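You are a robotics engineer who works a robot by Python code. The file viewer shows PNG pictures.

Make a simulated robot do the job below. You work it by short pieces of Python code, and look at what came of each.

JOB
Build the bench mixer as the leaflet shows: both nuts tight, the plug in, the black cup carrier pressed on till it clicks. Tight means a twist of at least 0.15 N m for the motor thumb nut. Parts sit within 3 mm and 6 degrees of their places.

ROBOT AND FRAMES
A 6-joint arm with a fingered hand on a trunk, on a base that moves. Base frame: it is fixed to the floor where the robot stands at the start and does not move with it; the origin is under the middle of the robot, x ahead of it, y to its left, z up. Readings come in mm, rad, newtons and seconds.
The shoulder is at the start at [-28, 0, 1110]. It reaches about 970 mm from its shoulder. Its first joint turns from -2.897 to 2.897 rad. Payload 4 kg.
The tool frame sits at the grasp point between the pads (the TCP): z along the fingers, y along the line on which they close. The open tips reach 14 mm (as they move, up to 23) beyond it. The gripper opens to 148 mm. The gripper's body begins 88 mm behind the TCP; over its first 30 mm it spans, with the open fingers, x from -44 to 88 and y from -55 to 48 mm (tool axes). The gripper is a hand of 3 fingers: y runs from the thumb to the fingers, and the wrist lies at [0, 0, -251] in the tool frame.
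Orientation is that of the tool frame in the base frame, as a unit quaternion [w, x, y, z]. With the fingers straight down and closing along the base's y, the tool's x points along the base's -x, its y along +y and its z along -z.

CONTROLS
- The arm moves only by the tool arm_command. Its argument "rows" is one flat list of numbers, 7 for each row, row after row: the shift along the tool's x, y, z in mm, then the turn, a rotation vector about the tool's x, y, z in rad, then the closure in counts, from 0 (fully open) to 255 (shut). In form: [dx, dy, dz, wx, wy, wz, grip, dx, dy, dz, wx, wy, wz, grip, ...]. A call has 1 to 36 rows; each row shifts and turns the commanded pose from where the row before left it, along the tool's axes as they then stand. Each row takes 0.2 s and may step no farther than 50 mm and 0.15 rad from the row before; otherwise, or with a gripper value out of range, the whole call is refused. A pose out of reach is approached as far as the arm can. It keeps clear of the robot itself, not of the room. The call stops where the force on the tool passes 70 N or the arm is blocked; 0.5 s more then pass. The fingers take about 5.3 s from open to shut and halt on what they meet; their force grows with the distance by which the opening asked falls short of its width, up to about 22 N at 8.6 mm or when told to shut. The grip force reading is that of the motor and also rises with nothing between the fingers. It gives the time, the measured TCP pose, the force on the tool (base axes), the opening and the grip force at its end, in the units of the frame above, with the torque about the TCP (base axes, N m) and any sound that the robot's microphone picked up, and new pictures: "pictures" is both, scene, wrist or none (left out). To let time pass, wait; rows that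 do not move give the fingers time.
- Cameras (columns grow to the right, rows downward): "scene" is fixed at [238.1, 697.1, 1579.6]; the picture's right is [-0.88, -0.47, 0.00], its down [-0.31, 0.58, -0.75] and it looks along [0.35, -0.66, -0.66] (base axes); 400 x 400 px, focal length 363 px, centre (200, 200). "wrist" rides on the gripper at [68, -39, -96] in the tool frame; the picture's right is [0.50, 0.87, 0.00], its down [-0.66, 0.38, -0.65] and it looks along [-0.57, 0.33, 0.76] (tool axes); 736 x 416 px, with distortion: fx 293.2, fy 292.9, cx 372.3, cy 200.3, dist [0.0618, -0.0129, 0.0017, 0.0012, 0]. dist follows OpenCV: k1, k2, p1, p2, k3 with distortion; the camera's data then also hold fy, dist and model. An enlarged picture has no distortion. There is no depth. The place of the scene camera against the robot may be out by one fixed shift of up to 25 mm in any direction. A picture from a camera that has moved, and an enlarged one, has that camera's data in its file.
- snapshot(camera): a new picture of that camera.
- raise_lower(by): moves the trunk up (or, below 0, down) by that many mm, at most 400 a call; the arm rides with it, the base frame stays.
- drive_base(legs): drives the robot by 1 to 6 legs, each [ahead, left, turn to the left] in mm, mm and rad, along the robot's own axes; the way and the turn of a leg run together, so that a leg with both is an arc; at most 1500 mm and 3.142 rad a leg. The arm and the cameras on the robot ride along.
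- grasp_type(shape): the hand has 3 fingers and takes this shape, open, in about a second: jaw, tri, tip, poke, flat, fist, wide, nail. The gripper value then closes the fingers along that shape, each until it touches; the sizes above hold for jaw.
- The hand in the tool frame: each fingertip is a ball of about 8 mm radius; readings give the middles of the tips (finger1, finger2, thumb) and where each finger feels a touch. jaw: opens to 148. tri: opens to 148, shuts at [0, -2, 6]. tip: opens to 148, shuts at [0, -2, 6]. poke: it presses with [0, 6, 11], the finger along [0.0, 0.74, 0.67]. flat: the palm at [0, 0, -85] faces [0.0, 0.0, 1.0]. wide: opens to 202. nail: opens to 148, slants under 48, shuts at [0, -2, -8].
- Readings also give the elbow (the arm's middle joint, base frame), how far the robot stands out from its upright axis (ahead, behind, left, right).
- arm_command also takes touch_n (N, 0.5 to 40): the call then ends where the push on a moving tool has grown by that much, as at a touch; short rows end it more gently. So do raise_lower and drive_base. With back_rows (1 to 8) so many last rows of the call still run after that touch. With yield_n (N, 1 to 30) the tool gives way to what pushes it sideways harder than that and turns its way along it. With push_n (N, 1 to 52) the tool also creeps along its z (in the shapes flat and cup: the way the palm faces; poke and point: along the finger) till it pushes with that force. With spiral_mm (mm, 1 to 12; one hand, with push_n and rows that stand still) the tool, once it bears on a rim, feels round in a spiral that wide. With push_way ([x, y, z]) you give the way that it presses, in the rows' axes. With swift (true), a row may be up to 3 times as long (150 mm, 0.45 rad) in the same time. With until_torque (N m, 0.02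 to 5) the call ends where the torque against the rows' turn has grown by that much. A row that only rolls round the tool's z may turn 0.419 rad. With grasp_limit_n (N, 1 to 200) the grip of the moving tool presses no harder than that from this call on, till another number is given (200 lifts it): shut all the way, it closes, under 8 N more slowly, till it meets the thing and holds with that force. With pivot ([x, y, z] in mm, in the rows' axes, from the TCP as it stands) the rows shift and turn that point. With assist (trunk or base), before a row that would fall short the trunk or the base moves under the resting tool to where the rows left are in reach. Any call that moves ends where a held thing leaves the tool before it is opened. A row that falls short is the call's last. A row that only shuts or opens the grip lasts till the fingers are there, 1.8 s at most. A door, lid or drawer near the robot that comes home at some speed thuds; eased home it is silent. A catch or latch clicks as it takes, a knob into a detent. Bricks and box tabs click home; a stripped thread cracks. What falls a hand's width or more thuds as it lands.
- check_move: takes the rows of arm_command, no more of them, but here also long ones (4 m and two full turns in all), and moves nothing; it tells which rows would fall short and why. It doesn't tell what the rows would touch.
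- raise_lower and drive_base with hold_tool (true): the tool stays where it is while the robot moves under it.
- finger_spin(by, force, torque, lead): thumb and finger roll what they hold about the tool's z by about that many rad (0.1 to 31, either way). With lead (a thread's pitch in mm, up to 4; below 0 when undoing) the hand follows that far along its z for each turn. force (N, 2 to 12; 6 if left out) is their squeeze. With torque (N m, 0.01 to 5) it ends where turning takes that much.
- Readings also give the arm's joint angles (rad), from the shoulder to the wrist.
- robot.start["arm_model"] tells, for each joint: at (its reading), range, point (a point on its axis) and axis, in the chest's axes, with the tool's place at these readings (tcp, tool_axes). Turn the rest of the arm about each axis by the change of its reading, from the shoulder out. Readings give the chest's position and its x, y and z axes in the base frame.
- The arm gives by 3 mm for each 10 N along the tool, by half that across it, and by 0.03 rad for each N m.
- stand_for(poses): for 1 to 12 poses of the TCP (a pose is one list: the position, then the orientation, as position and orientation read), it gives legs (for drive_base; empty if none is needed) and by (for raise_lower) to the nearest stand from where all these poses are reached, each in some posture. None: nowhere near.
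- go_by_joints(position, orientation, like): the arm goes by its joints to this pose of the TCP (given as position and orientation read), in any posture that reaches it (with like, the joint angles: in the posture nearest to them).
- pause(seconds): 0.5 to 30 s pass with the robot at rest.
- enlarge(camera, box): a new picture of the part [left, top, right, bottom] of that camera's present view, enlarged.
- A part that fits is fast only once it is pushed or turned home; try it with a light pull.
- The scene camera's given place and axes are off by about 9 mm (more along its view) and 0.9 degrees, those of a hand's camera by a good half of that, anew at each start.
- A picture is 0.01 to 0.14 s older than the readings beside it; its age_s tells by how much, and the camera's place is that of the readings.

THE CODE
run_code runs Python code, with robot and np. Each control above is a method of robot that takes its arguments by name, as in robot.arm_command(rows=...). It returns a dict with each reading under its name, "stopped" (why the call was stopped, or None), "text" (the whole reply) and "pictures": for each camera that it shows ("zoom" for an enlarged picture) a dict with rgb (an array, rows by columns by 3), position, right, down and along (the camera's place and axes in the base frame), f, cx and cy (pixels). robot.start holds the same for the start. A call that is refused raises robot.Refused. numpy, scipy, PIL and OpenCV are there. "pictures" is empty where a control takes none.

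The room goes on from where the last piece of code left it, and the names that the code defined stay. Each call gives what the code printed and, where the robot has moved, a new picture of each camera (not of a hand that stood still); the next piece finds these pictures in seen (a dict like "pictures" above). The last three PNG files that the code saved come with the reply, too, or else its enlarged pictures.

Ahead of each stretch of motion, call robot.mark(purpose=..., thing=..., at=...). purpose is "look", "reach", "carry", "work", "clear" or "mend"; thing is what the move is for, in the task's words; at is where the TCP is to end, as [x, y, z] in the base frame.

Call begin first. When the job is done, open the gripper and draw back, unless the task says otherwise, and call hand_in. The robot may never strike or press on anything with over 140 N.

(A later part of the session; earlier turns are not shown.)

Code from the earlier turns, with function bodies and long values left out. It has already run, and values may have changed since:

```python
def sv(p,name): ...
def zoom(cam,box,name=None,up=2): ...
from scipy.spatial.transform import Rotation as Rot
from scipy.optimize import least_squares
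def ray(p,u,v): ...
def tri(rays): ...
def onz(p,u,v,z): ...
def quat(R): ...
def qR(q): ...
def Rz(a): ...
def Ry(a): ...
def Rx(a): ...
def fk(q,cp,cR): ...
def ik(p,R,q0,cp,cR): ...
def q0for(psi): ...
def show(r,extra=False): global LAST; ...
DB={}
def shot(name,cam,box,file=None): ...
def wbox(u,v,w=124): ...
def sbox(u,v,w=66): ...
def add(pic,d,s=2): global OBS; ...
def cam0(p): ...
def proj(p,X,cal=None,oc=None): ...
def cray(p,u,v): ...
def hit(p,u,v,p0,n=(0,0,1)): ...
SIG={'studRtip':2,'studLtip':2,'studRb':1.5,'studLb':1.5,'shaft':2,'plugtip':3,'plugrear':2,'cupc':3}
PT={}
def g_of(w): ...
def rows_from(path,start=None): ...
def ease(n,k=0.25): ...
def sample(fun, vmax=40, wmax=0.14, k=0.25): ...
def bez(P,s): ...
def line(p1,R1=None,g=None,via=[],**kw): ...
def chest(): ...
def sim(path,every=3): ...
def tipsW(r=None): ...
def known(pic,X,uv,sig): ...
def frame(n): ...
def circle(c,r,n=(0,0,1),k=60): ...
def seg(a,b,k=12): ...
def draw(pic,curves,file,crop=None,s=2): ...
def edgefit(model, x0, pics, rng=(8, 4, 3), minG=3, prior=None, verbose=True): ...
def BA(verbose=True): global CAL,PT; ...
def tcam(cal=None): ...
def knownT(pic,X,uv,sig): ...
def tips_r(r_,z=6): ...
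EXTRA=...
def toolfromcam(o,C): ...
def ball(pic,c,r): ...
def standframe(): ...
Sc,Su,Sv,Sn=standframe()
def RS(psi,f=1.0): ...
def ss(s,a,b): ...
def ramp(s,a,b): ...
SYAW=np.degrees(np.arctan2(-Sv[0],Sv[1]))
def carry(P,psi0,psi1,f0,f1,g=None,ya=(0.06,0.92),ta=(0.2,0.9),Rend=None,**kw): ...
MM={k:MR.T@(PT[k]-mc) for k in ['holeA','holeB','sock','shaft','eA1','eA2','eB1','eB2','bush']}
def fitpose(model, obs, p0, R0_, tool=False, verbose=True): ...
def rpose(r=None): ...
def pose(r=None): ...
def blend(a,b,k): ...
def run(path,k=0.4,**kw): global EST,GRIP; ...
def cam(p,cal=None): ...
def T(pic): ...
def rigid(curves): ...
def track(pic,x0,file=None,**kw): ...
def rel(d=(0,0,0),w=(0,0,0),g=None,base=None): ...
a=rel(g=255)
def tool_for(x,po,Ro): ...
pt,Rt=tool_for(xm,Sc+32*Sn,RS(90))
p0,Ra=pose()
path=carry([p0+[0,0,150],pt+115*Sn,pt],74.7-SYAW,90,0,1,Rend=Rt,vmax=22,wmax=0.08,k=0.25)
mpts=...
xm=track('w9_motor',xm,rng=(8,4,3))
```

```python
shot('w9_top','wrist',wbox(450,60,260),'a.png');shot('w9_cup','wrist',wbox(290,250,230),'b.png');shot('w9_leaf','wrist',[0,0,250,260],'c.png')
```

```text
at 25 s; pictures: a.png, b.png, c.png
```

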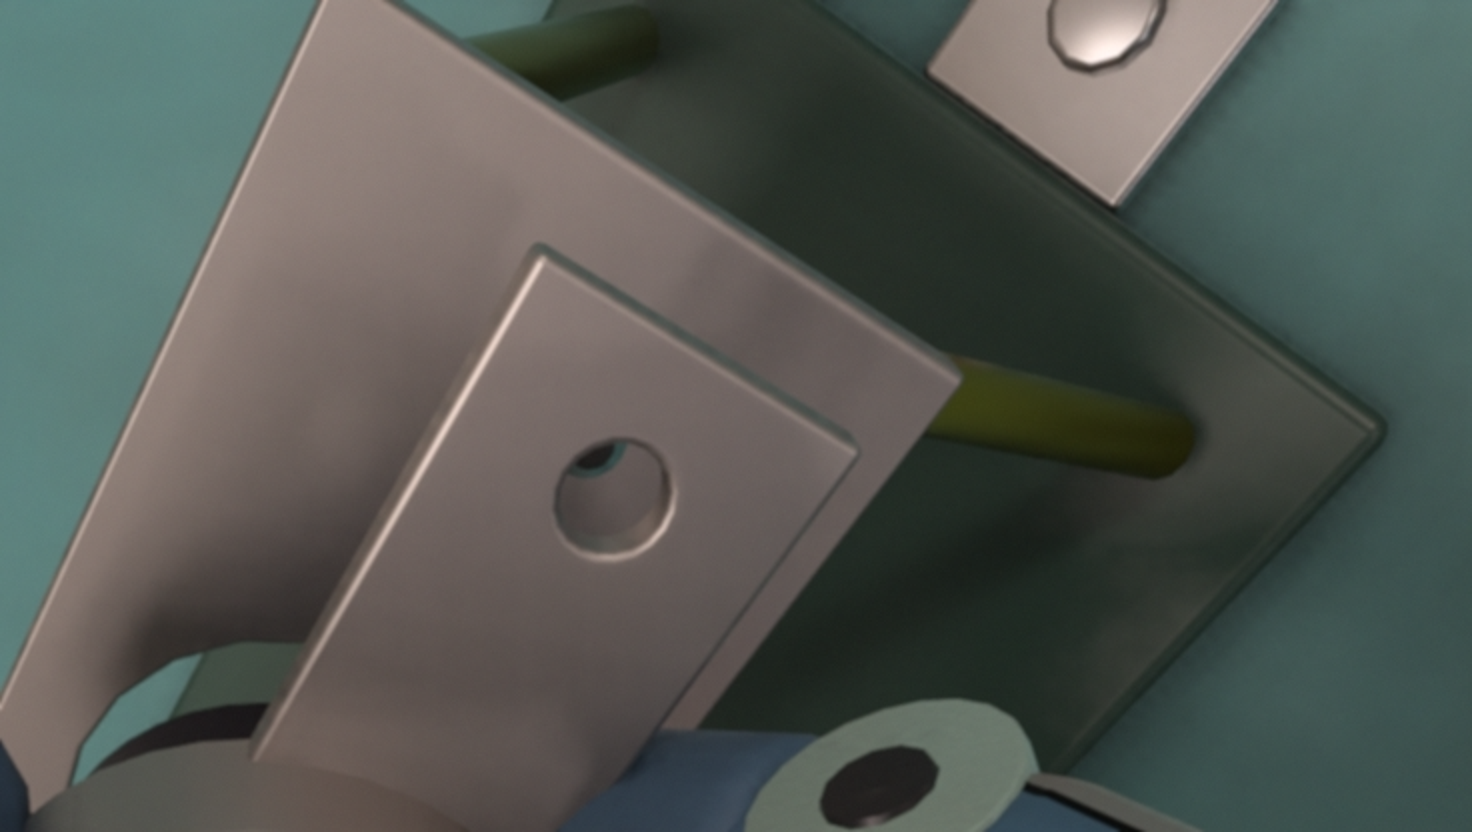

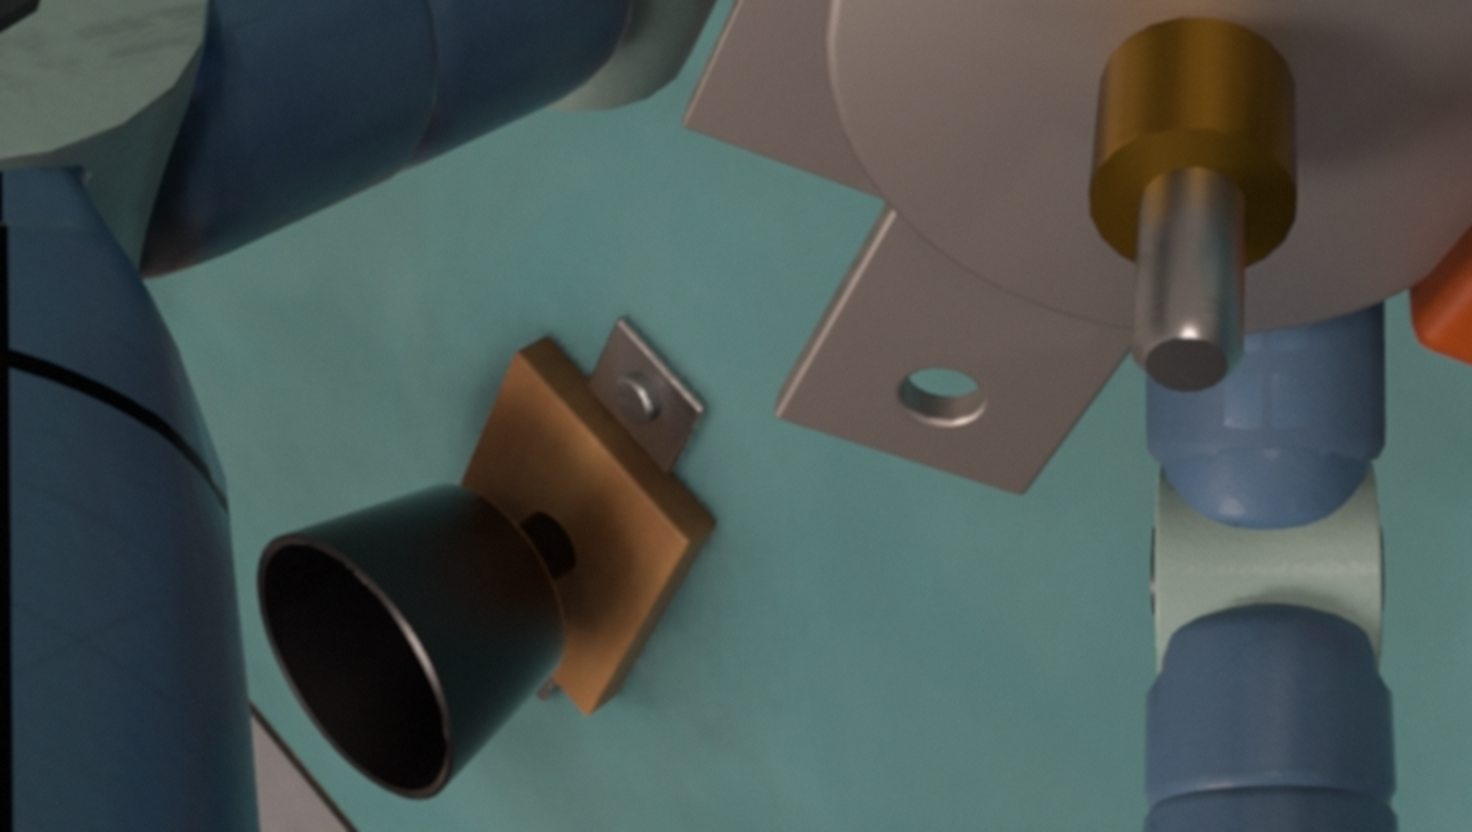

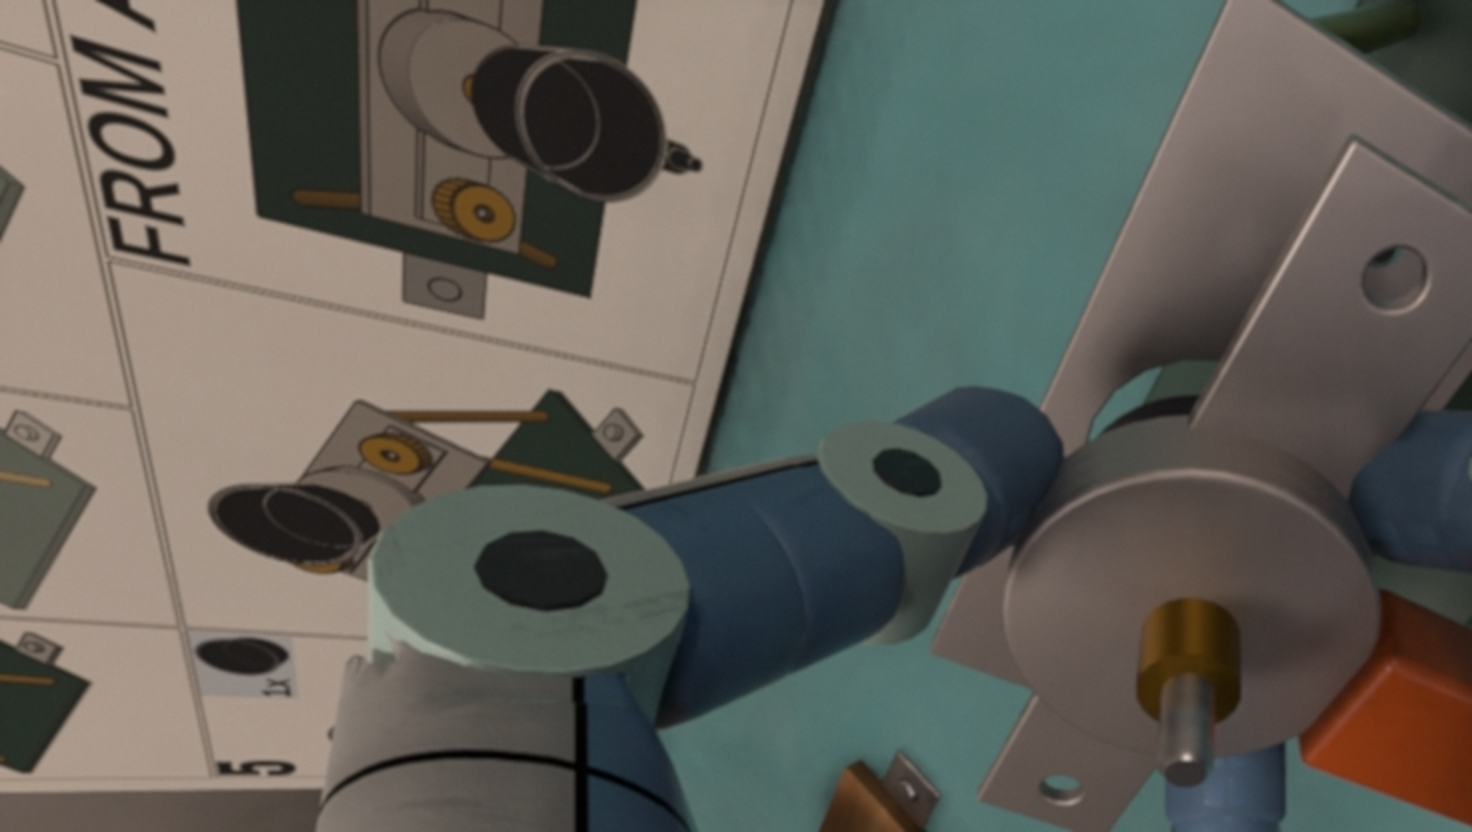

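```python
add('w9_top',{'plateBR':(963,377),'plateTR':(334.5,-27.6),'boltR':(1106,14),'studRtip':(586,437),'9holeB':(613,499),'9eB1':(541,252),'9eB2':(861,452)})
add('w9_cup',{'plateTL':(682,125),'cboltR':(634,398),'cupc':(355,667),'9holeA':(942,396),'9eA1':(777,414),'9eA2':(1024,495),'9shaft':(1187,362)})
add('w9_motor',{'9sock':(966,687)})
add('s9_motor',{'9holeB':(537,267),'9holeA':(365,514),'9shaft':(534,318),'9eB1':(517,211),'9eB2':(588,277),'9eA1':(308,507),'9eA2':(384,576),'studLtip':(324,559)})
SIG['9shaft']=2;SIG['boltR']=1.2;SIG['cboltR']=1.2;SIG['plateTR']=0.8
for k in ['9eA1','9eA2','9eB1','9eB2','eA1','eA2','eB1','eB2']: SIG[k]=0.8
import itertools
mk=['holeA','holeB','shaft','eA1','eA2','eB1','eB2']
def rig9(cal,X): return [(np.linalg.norm(X['9'+a]-X['9'+b])-np.linalg.norm(X[a]-X[b]))/0.25 for a,b in itertools.combinations(mk,2)]
EXTRA.append(rig9)
BA()
Sc,Su,Sv,Sn=standframe();print(Sc,Su,Sv,Sn,np.degrees(np.arccos(Sn[2])),np.degrees(np.arctan2(-Sv[0],Sv[1])))
def inS(p): return np.array([(p-Sc)@Su,(p-Sc)@Sv,(p-Sc)@Sn])
for k in PT:
    if k[0]=='9' or k[:4] in('stud','plat'): print(k,inS(PT[k]).round(2))
tp,tR=toolfromcam(*cam(DB['w9_motor']));print(tp,pose()[0],Rot.from_matrix(tR@pose()[1].T).as_rotvec()*1000)
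Rm=tR@Rot.from_rotvec(xm[3:]).as_matrix();pm=tp+tR@xm[:3]
print('motor',inS(pm),np.degrees(Rot.from_matrix(RS(90).T@Rm).as_rotvec()),inS(pm+Rm@MM['holeA']),inS(pm+Rm@MM['holeB']))
```

```text
cost 43.44770207362946 n 182
scene [-9.364  1.818 21.    -0.022  0.002  0.011] [2.206 1.618 1.957 0.001 0.002 0.002]
wrist [-1.038  1.425  2.6  ] [ 9.333 -3.132  2.982] [0.408 0.495 0.769] [1.633 1.653 1.918]
w0 [-0.064 -0.171  0.224] [ 0.428  1.924 -0.397]
w1 [-0.237  0.036 -0.178] [-0.32   0.087 -0.096]
w2 [0.381 0.308 0.212] [ 0.793 -1.346  0.162]
w3 [-0.416 -0.261  0.392] [-1.036  0.393  0.302]
w9 [ 0.285 -0.159 -0.346] [ 0.673 -1.421  0.362]
9eA1 [567.1 104.9 967.6] [0.6 0.5 0.8]
9eA2 [549.6 104.3 955.1] [0.6 0.5 0.8]
9eB1 [571.9  -3.  966.3] [0.5 0.3 0.9]
9eB2 [554.3  -3.5 953.7] [0.5 0.4 0.9]
9holeA [558.6  95.8 961.6] [0.6 0.4 0.8]
9holeB [562.7   5.7 960.2] [0.5 0.4 0.8]
9shaft [542.5  49.9 985.7] [0.6 0.5 0.9]
boltL [575.4 135.3 864.3] [0.7 0.5 0.8]
boltR [580.3 -29.2 864.3] [0.5 0.4 0.8]
bush [ 806.6 -128.1  898.7] [0.6 0.6 1. ]
cboltL [628.  372.7 864. ] [1.1 0.8 0.8]
cboltR [630.9 278.  864.1] [1.  0.8 0.8]
cupc [629.3 326.  910.8] [1.2 1.2 1.1]
eA1 [ 778.6 -175.6  879.8] [0.4 0.4 0.8]
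eA2 [ 799.  -182.7  879.8] [0.4 0.5 0.8]
eB1 [813.9 -73.6 879.7] [0.5 0.4 0.8]
eB2 [834.4 -80.7 879.9] [0.5 0.5 0.8]
holeA [ 791.7 -170.8  880.2] [0.4 0.4 0.8]
holeB [821.2 -85.5 880.2] [0.5 0.4 0.8]
nut1 [ 498.4 -238.   873.5] [0.5 0.4 0.9]
nut2 [452.1 331.4 873.6] [1.  0.9 0.9]
plateBL [555.5 110.1 919.3] [0.7 0.5 0.8]
plateBR [559.   -5.7 919.4] [0.5 0.3 0.8]
plateTL [597.3 111.8 949.4] [0.6 0.5 0.8]
plateTR [600.9  -4.1 949.4] [0.5 0.3 0.8]
plugrear [477.4 -98.5 866.5] [0.6 0.6 1.2]
plugtip [477.4 -53.7 865.3] [0.8 0.9 1.5]
shaft [ 806.4 -128.5  910.8] [0.5 0.5 0.8]
sock [ 853.2 -144.3  893.5] [0.5 0.5 0.8]
studLb [576.8  98.3 934.4] [0.8 0.7 0.9]
studLtip [567.3  97.8 947.1] [0.8 0.7 0.9]
studRb [579.6   8.  933.9] [0.7 0.6 0.9]
studRtip [570.7   7.5 946.8] [0.6 0.4 1. ]
[578.173  53.027 934.372] [-0.812 -0.025 -0.583] [-0.03  1.    0.  ] [-0.583 -0.018  0.812] 35.66583194674934 1.736280451509741
9eA1 [-11.68  52.19  32.56]
9eA2 [ 9.88 52.16 32.6 ]
9eB1 [-12.2  -55.76  30.6 ]
9eB2 [  9.45 -55.75  30.62]
9holeA [-1.02 43.33 32.74]
9holeB [ -1.36 -46.89  30.86]
9shaft [-0.92 -2.   62.52]
plateBL [25.74 57.75 -0.03]
plateBR [ 25.79 -58.15   0.03]
plateTL [-25.74  58.21   0.03]
plateTR [-25.79 -57.8   -0.03]
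studLb [-0.06 45.34  0.01]
studLtip [ 0.28 45.04 15.87]
studRb [  0.19 -45.1   -0.4 ]
studRtip [ -0.06 -45.26  15.3 ]
[554.972  48.571 961.144] [554.931  48.683 960.822] [1.001 0.836 0.097]
motor [-1.17  -0.978 31.727] [ 0.177 -1.052 -0.18 ] [-1.026 44.073 32.539] [ -1.313 -46.029  30.916]
at 25 s; pictures: none, as the robot has not moved
```

```python
SYAW=np.degrees(np.arctan2(-Sv[0],Sv[1]))
xm=track('w9_motor',xm,rng=(8,4,3))
Rm=tR@Rot.from_rotvec(xm[3:]).as_matrix();pm=tp+tR@xm[:3]
print('motor',inS(pm),np.degrees(Rot.from_matrix(RS(90).T@Rm).as_rotvec()),inS(pm+Rm@MM['holeA']),inS(pm+Rm@MM['holeB']))
assert abs(inS(pm)[1]+1.8)<0.4
EST=(tp,tR)
path=[(*tool_for(xm,Sc+h*Sn,RS(90)),255) for h in [29,26,23.5,21.5,19.5,17.5,15.5,13.5,12,10.5,9.5]]
r=run(path,touch_n=4)
shot('w10_motor','wrist',wbox(385,150,520),'a.png');shot('s10_motor','scene',sbox(205,188),'b.png')
xm=track('w10_motor',xm,rng=(8,4,3))
```

```text
fit [-2.036 -4.484  3.276  0.003  0.01  -0.029] n 193 med 0.39 inl 0.69
[-2.04 -4.48  3.28] [ 0.17  0.56 -1.64]
motor [-1.196 -1.729 32.138] [ 0.23  -1.143 -0.215] [-1.024 43.32  33.021] [ -1.368 -46.779  31.256]
time_s: 27.3
position: [564.8, 51.2, 944.2]
orientation: [-0.224, 0.674, -0.673, 0.206]
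wrist_force: [-0.6, 0.0, -1.0]
torque: [0.0, 0.01, -0.01]
gripper_width: 45.0
grasp_force: 11.3
fingertips: [[21.4, 10.9, 5.0], [-24.7, 13.1, 4.7], [0.4, -33.3, 6.1]]
touch: [[18.1, 8.8, 5.6], [-20.7, 9.4, 5.9], [-0.6, -28.1, 4.6]]
joint angles: [-0.564, 0.246, 0.0, 2.34, -1.918, 0.382, -0.77]
joints allow a turn about the tool's z of: [3.665, -2.269]
stopped in row 11: the force on the tool changed by as much as was asked; the commanded pose now lies on the row's line, as far along as the tool got
stopped: stopped in row 11: the force on the tool changed by as much as was asked; the commanded pose now lies on the row's line, as far along as the tool got
err [-2.3  0.4  2.1] [-0.8  1.2 -3.6]
fit [-2.066 -4.666  3.146 -0.001  0.017 -0.03 ] n 194 med 0.29 inl 0.69
[-2.07 -4.67  3.15] [-0.07  0.96 -1.73]
at 27 s; pictures: scene, wrist, a.png, b.png
```

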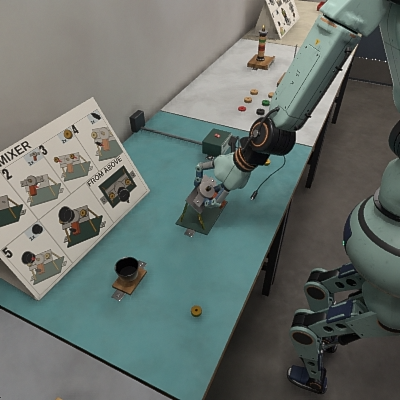

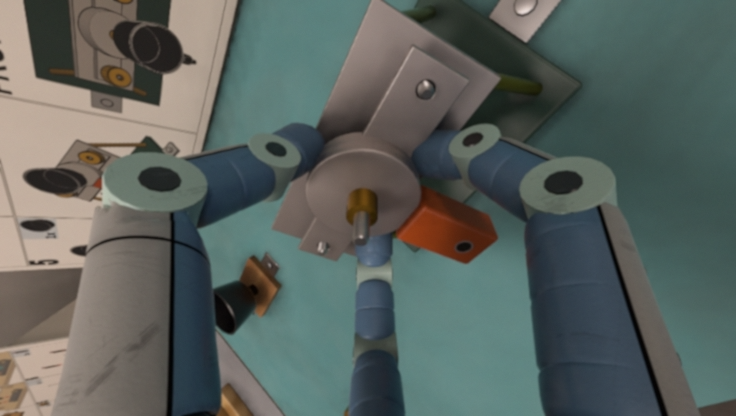

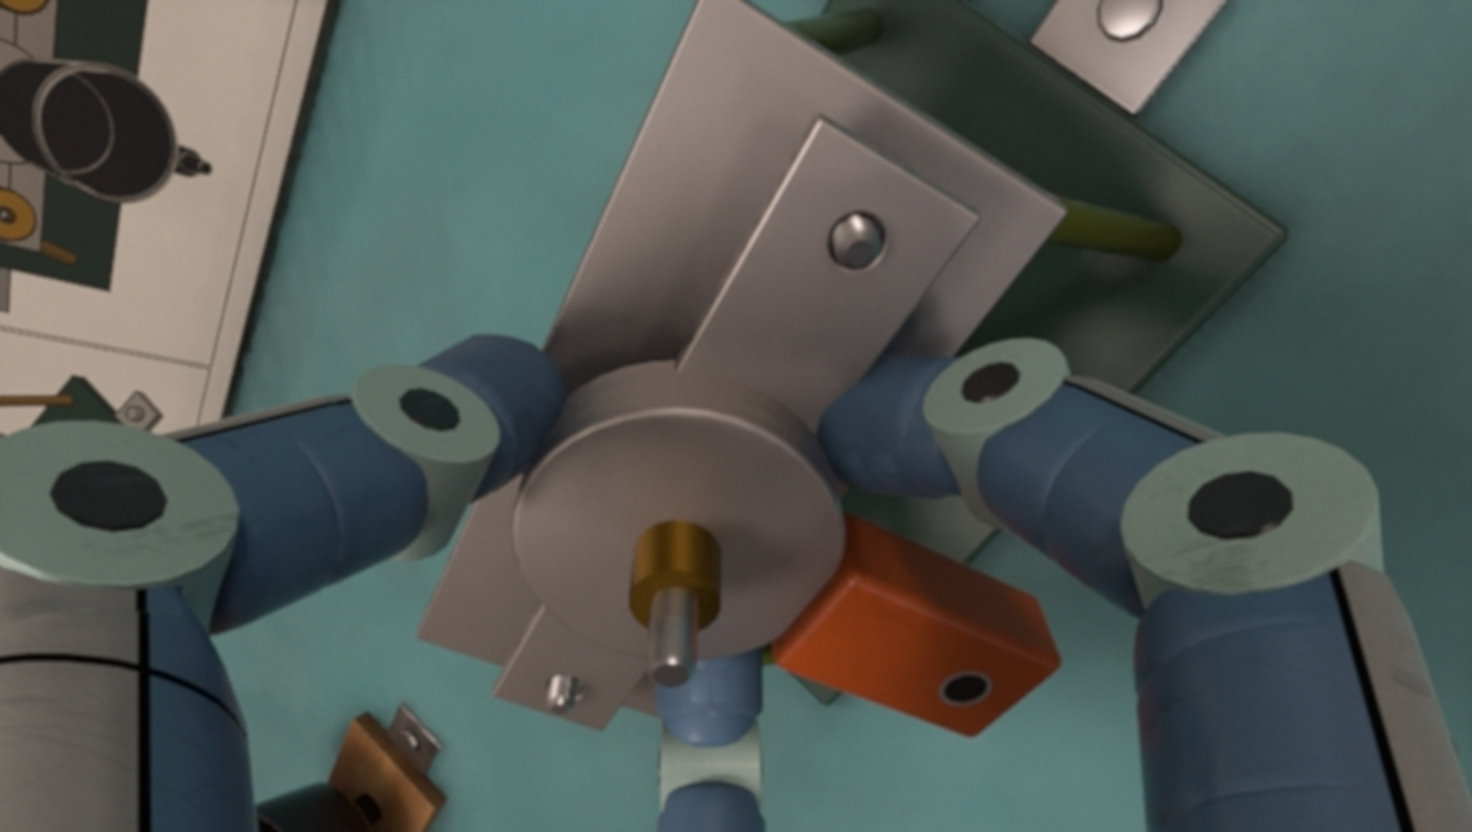

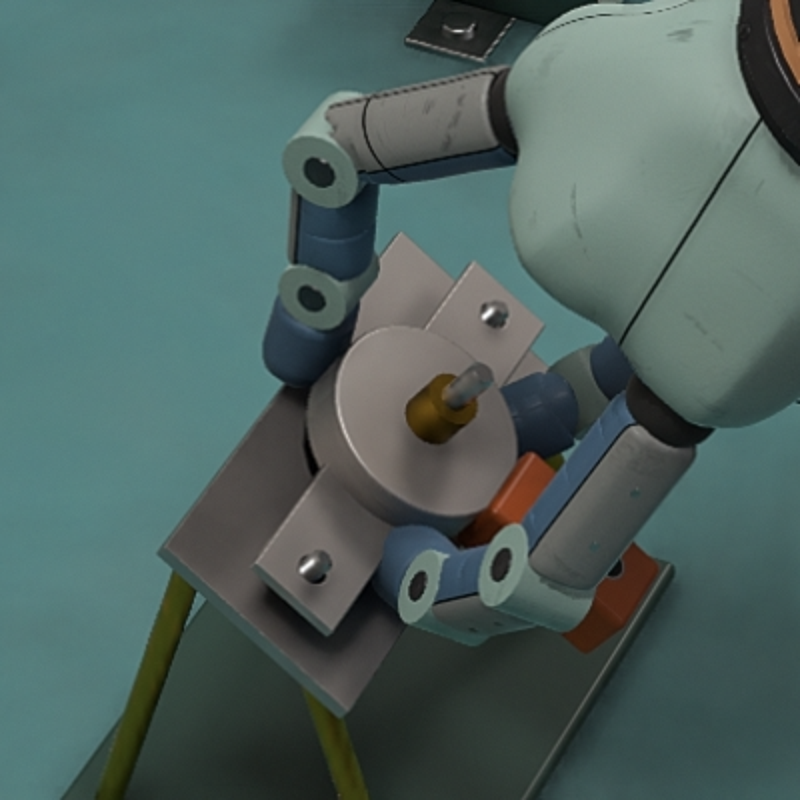

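```python
print(inS(pose()[0]))
robot.mark(purpose='clear',thing='motor',at=list(map(float,pose()[0])))
a=rel(g=g_of(70))
r=run([a,a])
shot('w11_motor','wrist',wbox(385,150,520),'a.png');shot('s11_motor','scene',sbox(205,188),'b.png')
```

```text
[ 5.175 -1.421 15.81 ]
time_s: 29.4
position: [564.8, 51.6, 944.5]
orientation: [-0.224, 0.675, -0.673, 0.205]
wrist_force: [-2.3, 0.5, 1.3]
mean force: [-1.29, 0.15, 1.01]
torque: [0.05, 0.1, -0.01]
gripper_width: 71.4
grasp_force: 0.1
fingertips: [[37.5, 23.2, 5.7], [-36.9, 20.5, 5.9], [0.6, -43.2, 6.1]]
touch: [[40.1, 18.9, 15.4], [-39.2, 18.7, 15.2], -]
joint angles: [-0.564, 0.244, 0.0, 2.34, -1.918, 0.377, -0.77]
joints allow a turn about the tool's z of: [3.665, -2.269]
stopped: None
err [0.  0.4 0.3] [0.9 1.8 1.8]
at 29 s; pictures: scene, wrist, a.png, b.png
```

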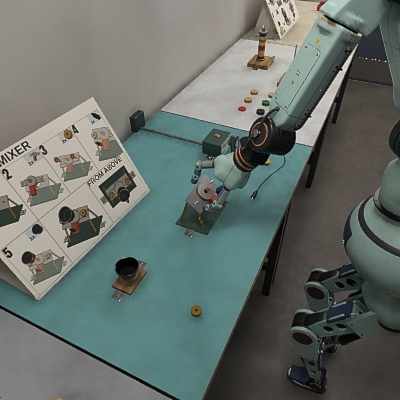

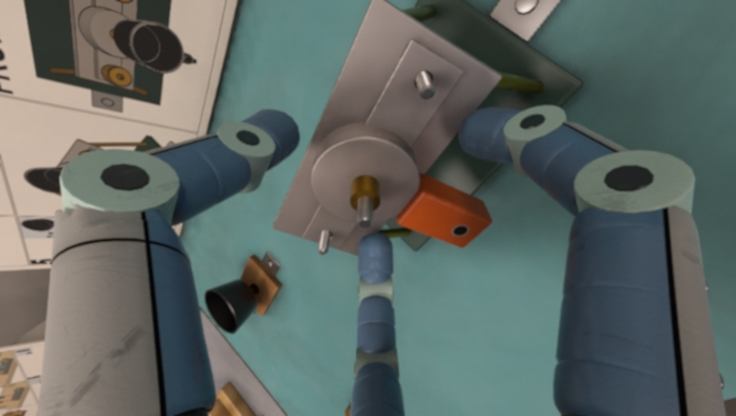

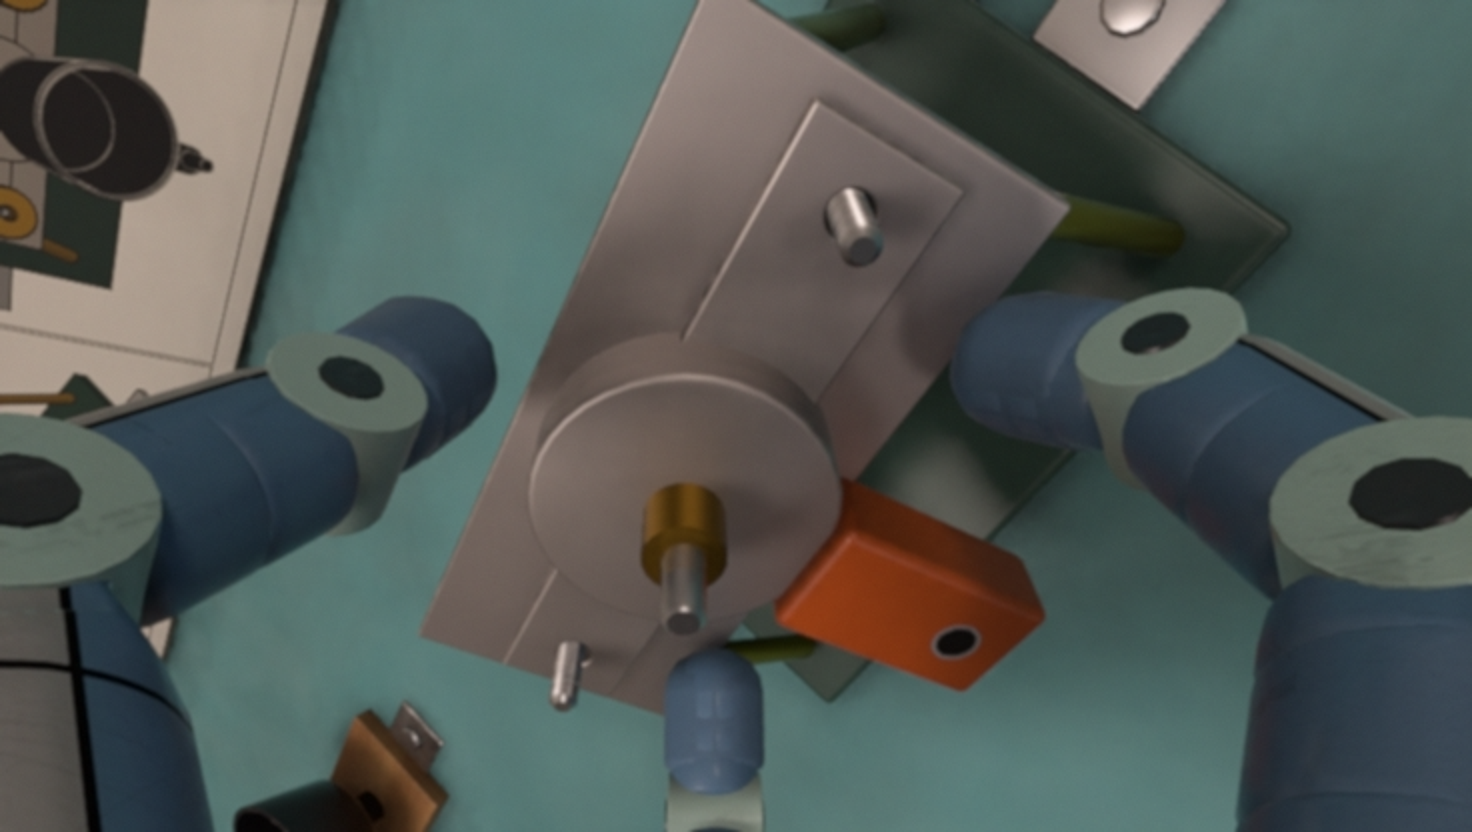

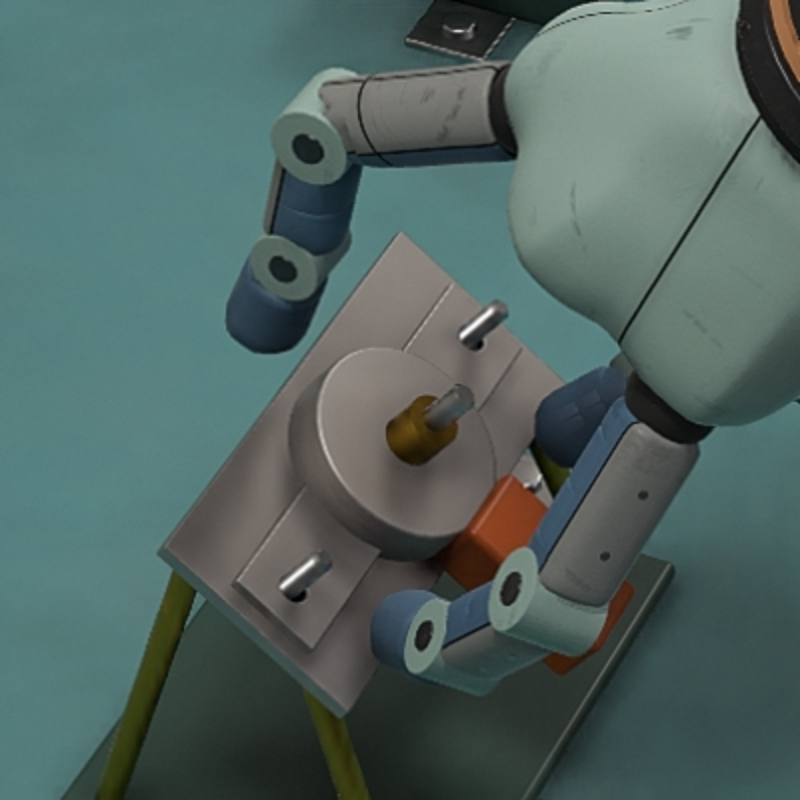

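```python
PM={k:PT[k].copy() for k in PT}
def Spt(u,v,h): return Sc+u*Su+v*Sv+h*Sn
def locate(obs,init=None,prior=(0.7,0.003)):
    # tool pose from wrist pictures of known points (2x pixels)
    p0,Ra=init or pose();mo,mC=tcam()
    def f(x):
        R=Rot.from_rotvec(x[3:]).as_matrix()@Ra;oc=(p0+x[:3]+R@mo,R@mC);res=[]
        for pic,d in obs.items():
            for k,uv in d.items(): res+=list((proj(pic,PM[k],oc=oc)-np.array(uv)/2)/SIG.get(k,0.6))
        return np.r_[res,x[:3]/prior[0],x[3:]/prior[1]]
    s=least_squares(f,np.zeros(6),x_scale='jac',loss='soft_l1');print('loc',s.x[:3].round(2),(s.x[3:]*1000).round(1),s.fun.round(1))
    return p0+s.x[:3],Rot.from_rotvec(s.x[3:]).as_matrix()@Ra
tp,tR=locate({'w11_motor':{'plateBR':(1071,206),'plateTL':(421,635),'studRtip':(861,248),'studLtip':(564,699),'boltR':(1133,10),'cboltR':(415,739)}})
x=track('w11_motor',xm+[0,0.5,9.5,0,0,0],'a.png',rng=(8,4,3))
Rm=tR@Rot.from_rotvec(x[3:]).as_matrix();pm=tp+tR@x[:3]
print('motor',inS(pm),np.degrees(Rot.from_matrix(RS(90).T@Rm).as_rotvec()),inS(pm+Rm@MM['holeA']),inS(pm+Rm@MM['holeB']),inS(pm+Rm@MM['sock']))
EST=(tp,tR)
for nm,pics in [('nut1',['w1_plug','w0_plug','s0_plug']),('nut2',['w0_nut2','s0_nut2'])]:
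    x=edgefit(lambda x,pic:[circle(x[:3],x[3]),circle(x[:3],x[4],k=30)],np.r_[PT[nm],12.5,3.6],pics,rng=(4,3))
def nutc(c,n=np.array([0,0,1.])): return [circle(c,12.5,n),circle(c,3.6,n),circle(c-9*n,12.5,n),circle(c-13*n,9,n)]
draw('w0_nut2',nutc(PT['nut2']),'b.png',s=4,crop=[1200,450,2000,1000]);draw('s0_plug',nutc(PT['nut1']),'c.png',s=6,crop=[1100,500,1700,1000])
```

```text
loc [ 0.3  -0.37  0.4 ] [ 0.2 -2.  -0.5] [-0.   0.4  0.1 -0.1  0.1 -0.6  0.4  1.  -0.2 -2.2 -1.4 -0.   0.4 -0.5  0.6  0.1 -0.7 -0.2]
fit [-1.998 -4.095 12.044  0.021  0.005 -0.029] n 191 med 0.44 inl 0.66
[-2.   -4.09 12.04] [ 1.19  0.26 -1.66]
motor [0.513 0.324 4.019] [ 1.027 -0.156  0.132] [ 0.41  45.384  4.127] [  0.616 -44.735   3.911] [50.11   0.48  16.381]
fit [ 498.445 -237.987  873.248   11.183    2.971] n 276 med 0.39 inl 0.8
fit [451.968 331.16  873.742  11.481   2.805] n 184 med 0.55 inl 0.71
at 29 s; pictures: a.png, b.png, c.png
```

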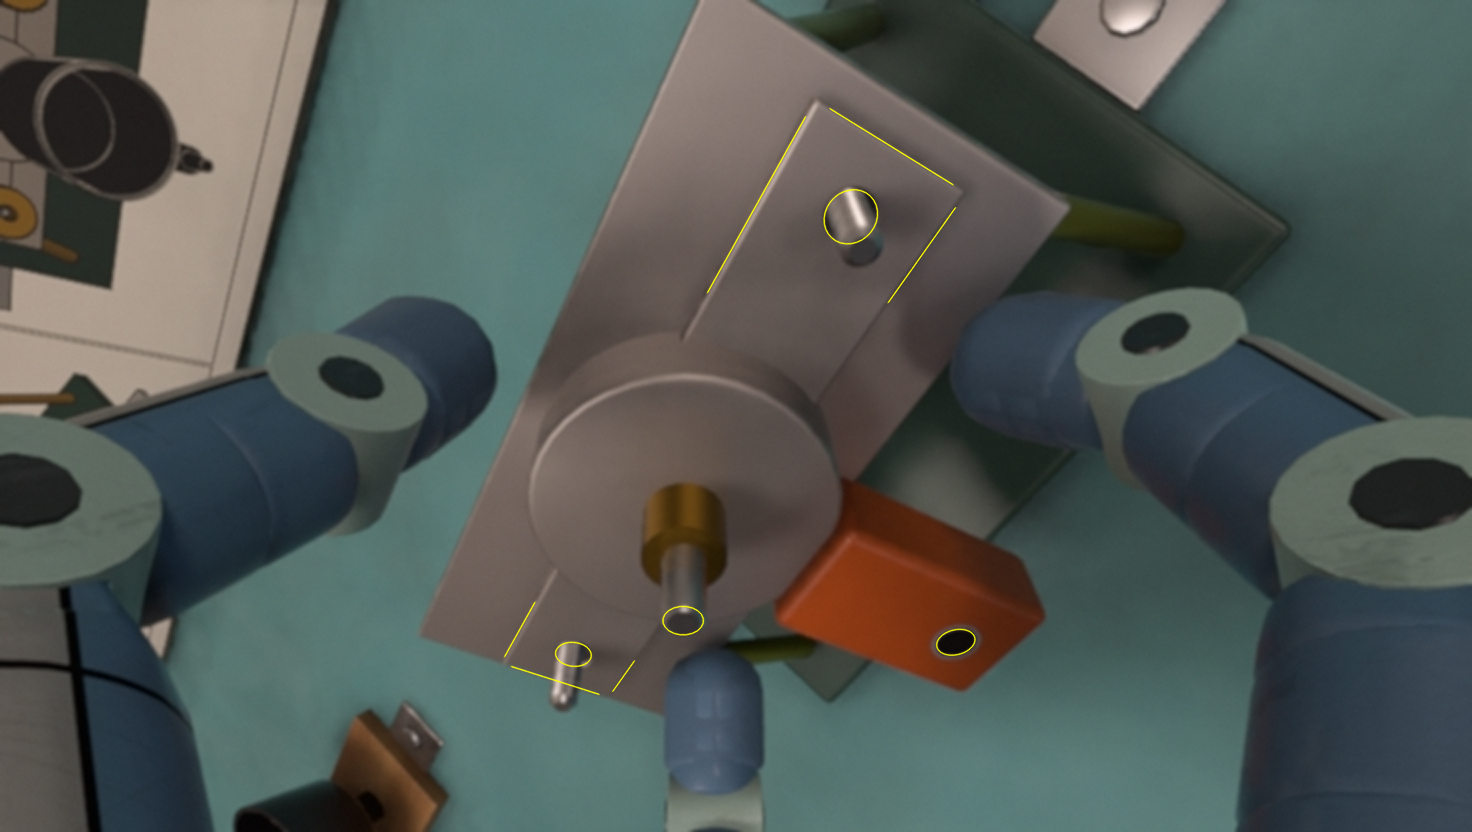

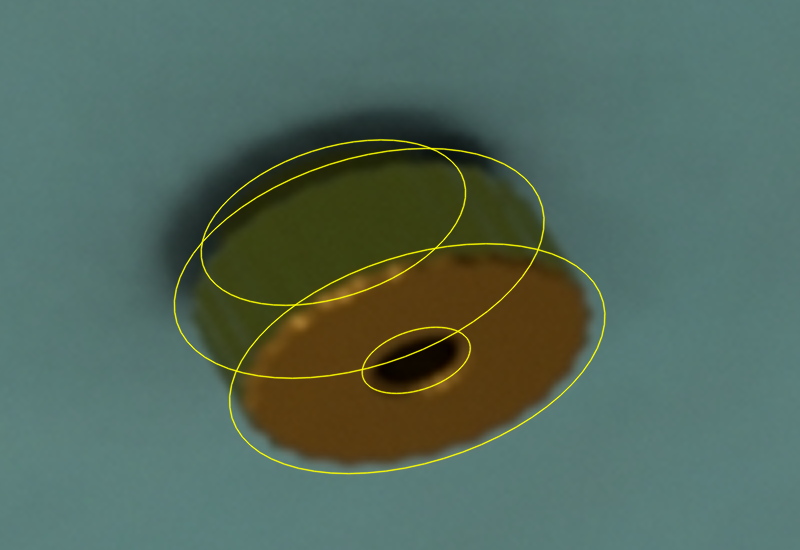

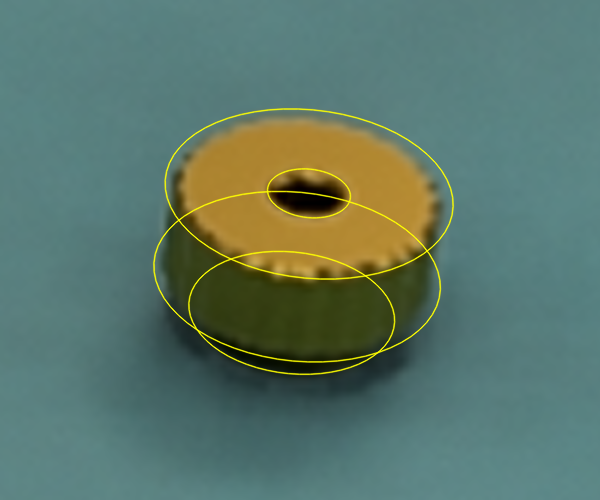

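```python
robot.mark(purpose='clear',thing='motor',at=list(map(float,pose()[0])))
r=show(robot.grasp_type(shape='tip'));GRIP=0
N1=np.array([498.4,-238.0,873.3])
tgt=np.r_[N1[:2],877.5]
p0,Ra=pose()
path=carry([p0+120*Sn,tgt+[0,0,200],tgt],90,0,1,0,g=lambda s:0 if s<0.06 else g_of(40),ya=(0.15,0.85),ta=(0.08,0.62),vmax=30,wmax=0.11,k=0.2)
print(len(path));sim(path,2);print(robot.check_move(rows=rows_from(path))['text'])
```

```text
time_s: 30.3
position: [566.6, 50.4, 943.3]
orientation: [-0.224, 0.675, -0.672, 0.206]
wrist_force: [0.0, -0.4, 0.0]
torque: [0.03, -0.02, 0.0]
gripper_width: 140.7
grasp_force: 0.1
fingertips: [[69.7, 40.6, 6.0], [-69.3, 40.2, 5.9], [0.2, -81.7, 5.7]]
joint angles: [-0.564, 0.246, 0.0, 2.339, -1.92, 0.379, -0.768]
stopped: None
25
0 [561.  51. 951.] [-0.58  0.22  0.    2.35 -1.88  0.38 -0.8 ] 0.0 0.21 0.04
2 [544.  40. 975.] [-0.58  0.12  0.    2.4  -1.71  0.37 -0.97] 0.0 0.17 0.11
4 [ 526.    6. 1003.] [-0.48 -0.01  0.    2.38 -0.92  0.32 -1.77] 0.0 0.19 0.47
6 [ 517.  -23. 1014.] [-0.38 -0.05  0.    2.32 -0.39  0.43 -2.2 ] 0.0 0.24 0.21
8 [ 512.  -49. 1020.] [-0.28 -0.06  0.    2.27 -0.17  0.56 -2.31] 0.0 0.3 0.09
10 [ 508.  -75. 1023.] [-0.19 -0.04  0.    2.22 -0.07  0.68 -2.28] 0.0 0.35 0.06
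12 [ 505. -101. 1022.] [-0.11 -0.01  0.    2.18 -0.03  0.77 -2.2 ] 0.0 0.39 0.05
14 [ 502. -128. 1018.] [-0.03  0.01  0.    2.16 -0.    0.82 -2.08] 0.0 0.41 0.06
16 [ 500. -158. 1008.] [ 0.05  0.03  0.    2.16  0.01  0.8  -1.96] 0.0 0.4 0.06
18 [ 499. -192.  987.] [ 0.15  0.08  0.    2.18  0.03  0.74 -1.86] 0.0 0.38 0.05
20 [ 498. -226.  940.] [ 0.24  0.19  0.    2.2   0.06  0.61 -1.88] 0.0 0.36 0.07
22 [ 498. -237.  898.] [ 0.26  0.29  0.    2.22  0.08  0.49 -1.93] 0.0 0.35 0.05
24 [ 498. -238.  878.] [ 0.26  0.34  0.    2.22  0.09  0.44 -1.94] 0.0 0.34 0.02
every row is in reach
fingertips at the last pose, as now bent (base frame): [[428.0, -201.0, 870.0], [569.0, -197.0, 870.0], [503.0, -321.0, 870.0]]
at 30 s; pictures: scene, wrist
```

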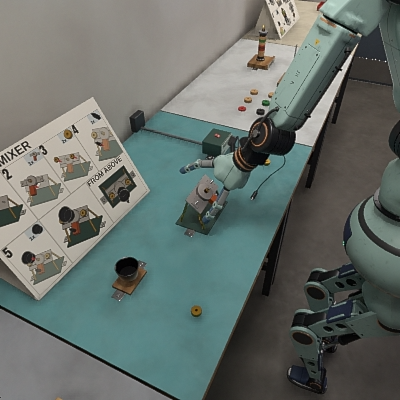

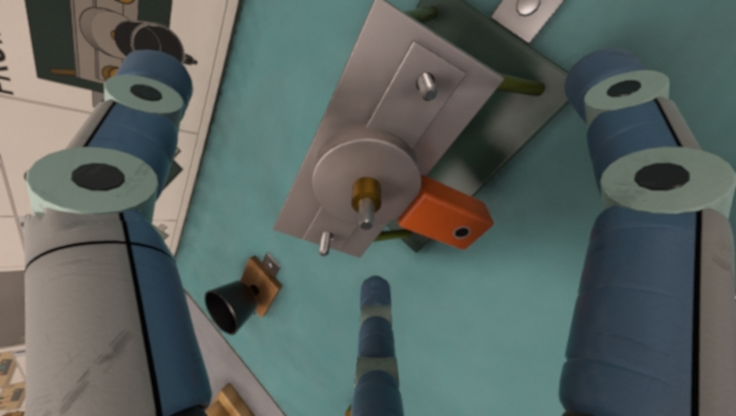

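```python
EST=blend((EST[0]-0.8*Sn,EST[1]),rpose(),0.4)
shot('w12_top','wrist',wbox(450,60,260),'a.png');shot('w12_low','wrist',wbox(340,250,300),'b.png');shot('s12_motor','scene',sbox(205,188),'c.png')
for k in ['plateBR','plateTR','studRtip','boltR']: print(k,2*proj('w12_top',PT[k]))
for k in ['plateBL','plateTL','studLtip','cboltR','cupc']: print(k,2*proj('w12_low',PT[k]))
```

```text
plateBR [1030.59   432.187]
plateTR [306.652 -25.739]
studRtip [606.741 510.318]
boltR [1156.145   26.235]
plateBL [817.069 451.186]
plateTL [391.064 313.257]
studLtip [640.163 431.513]
cboltR [378.499 491.912]
cupc [151.683 716.199]
at 30 s; pictures: a.png, b.png, c.png
```

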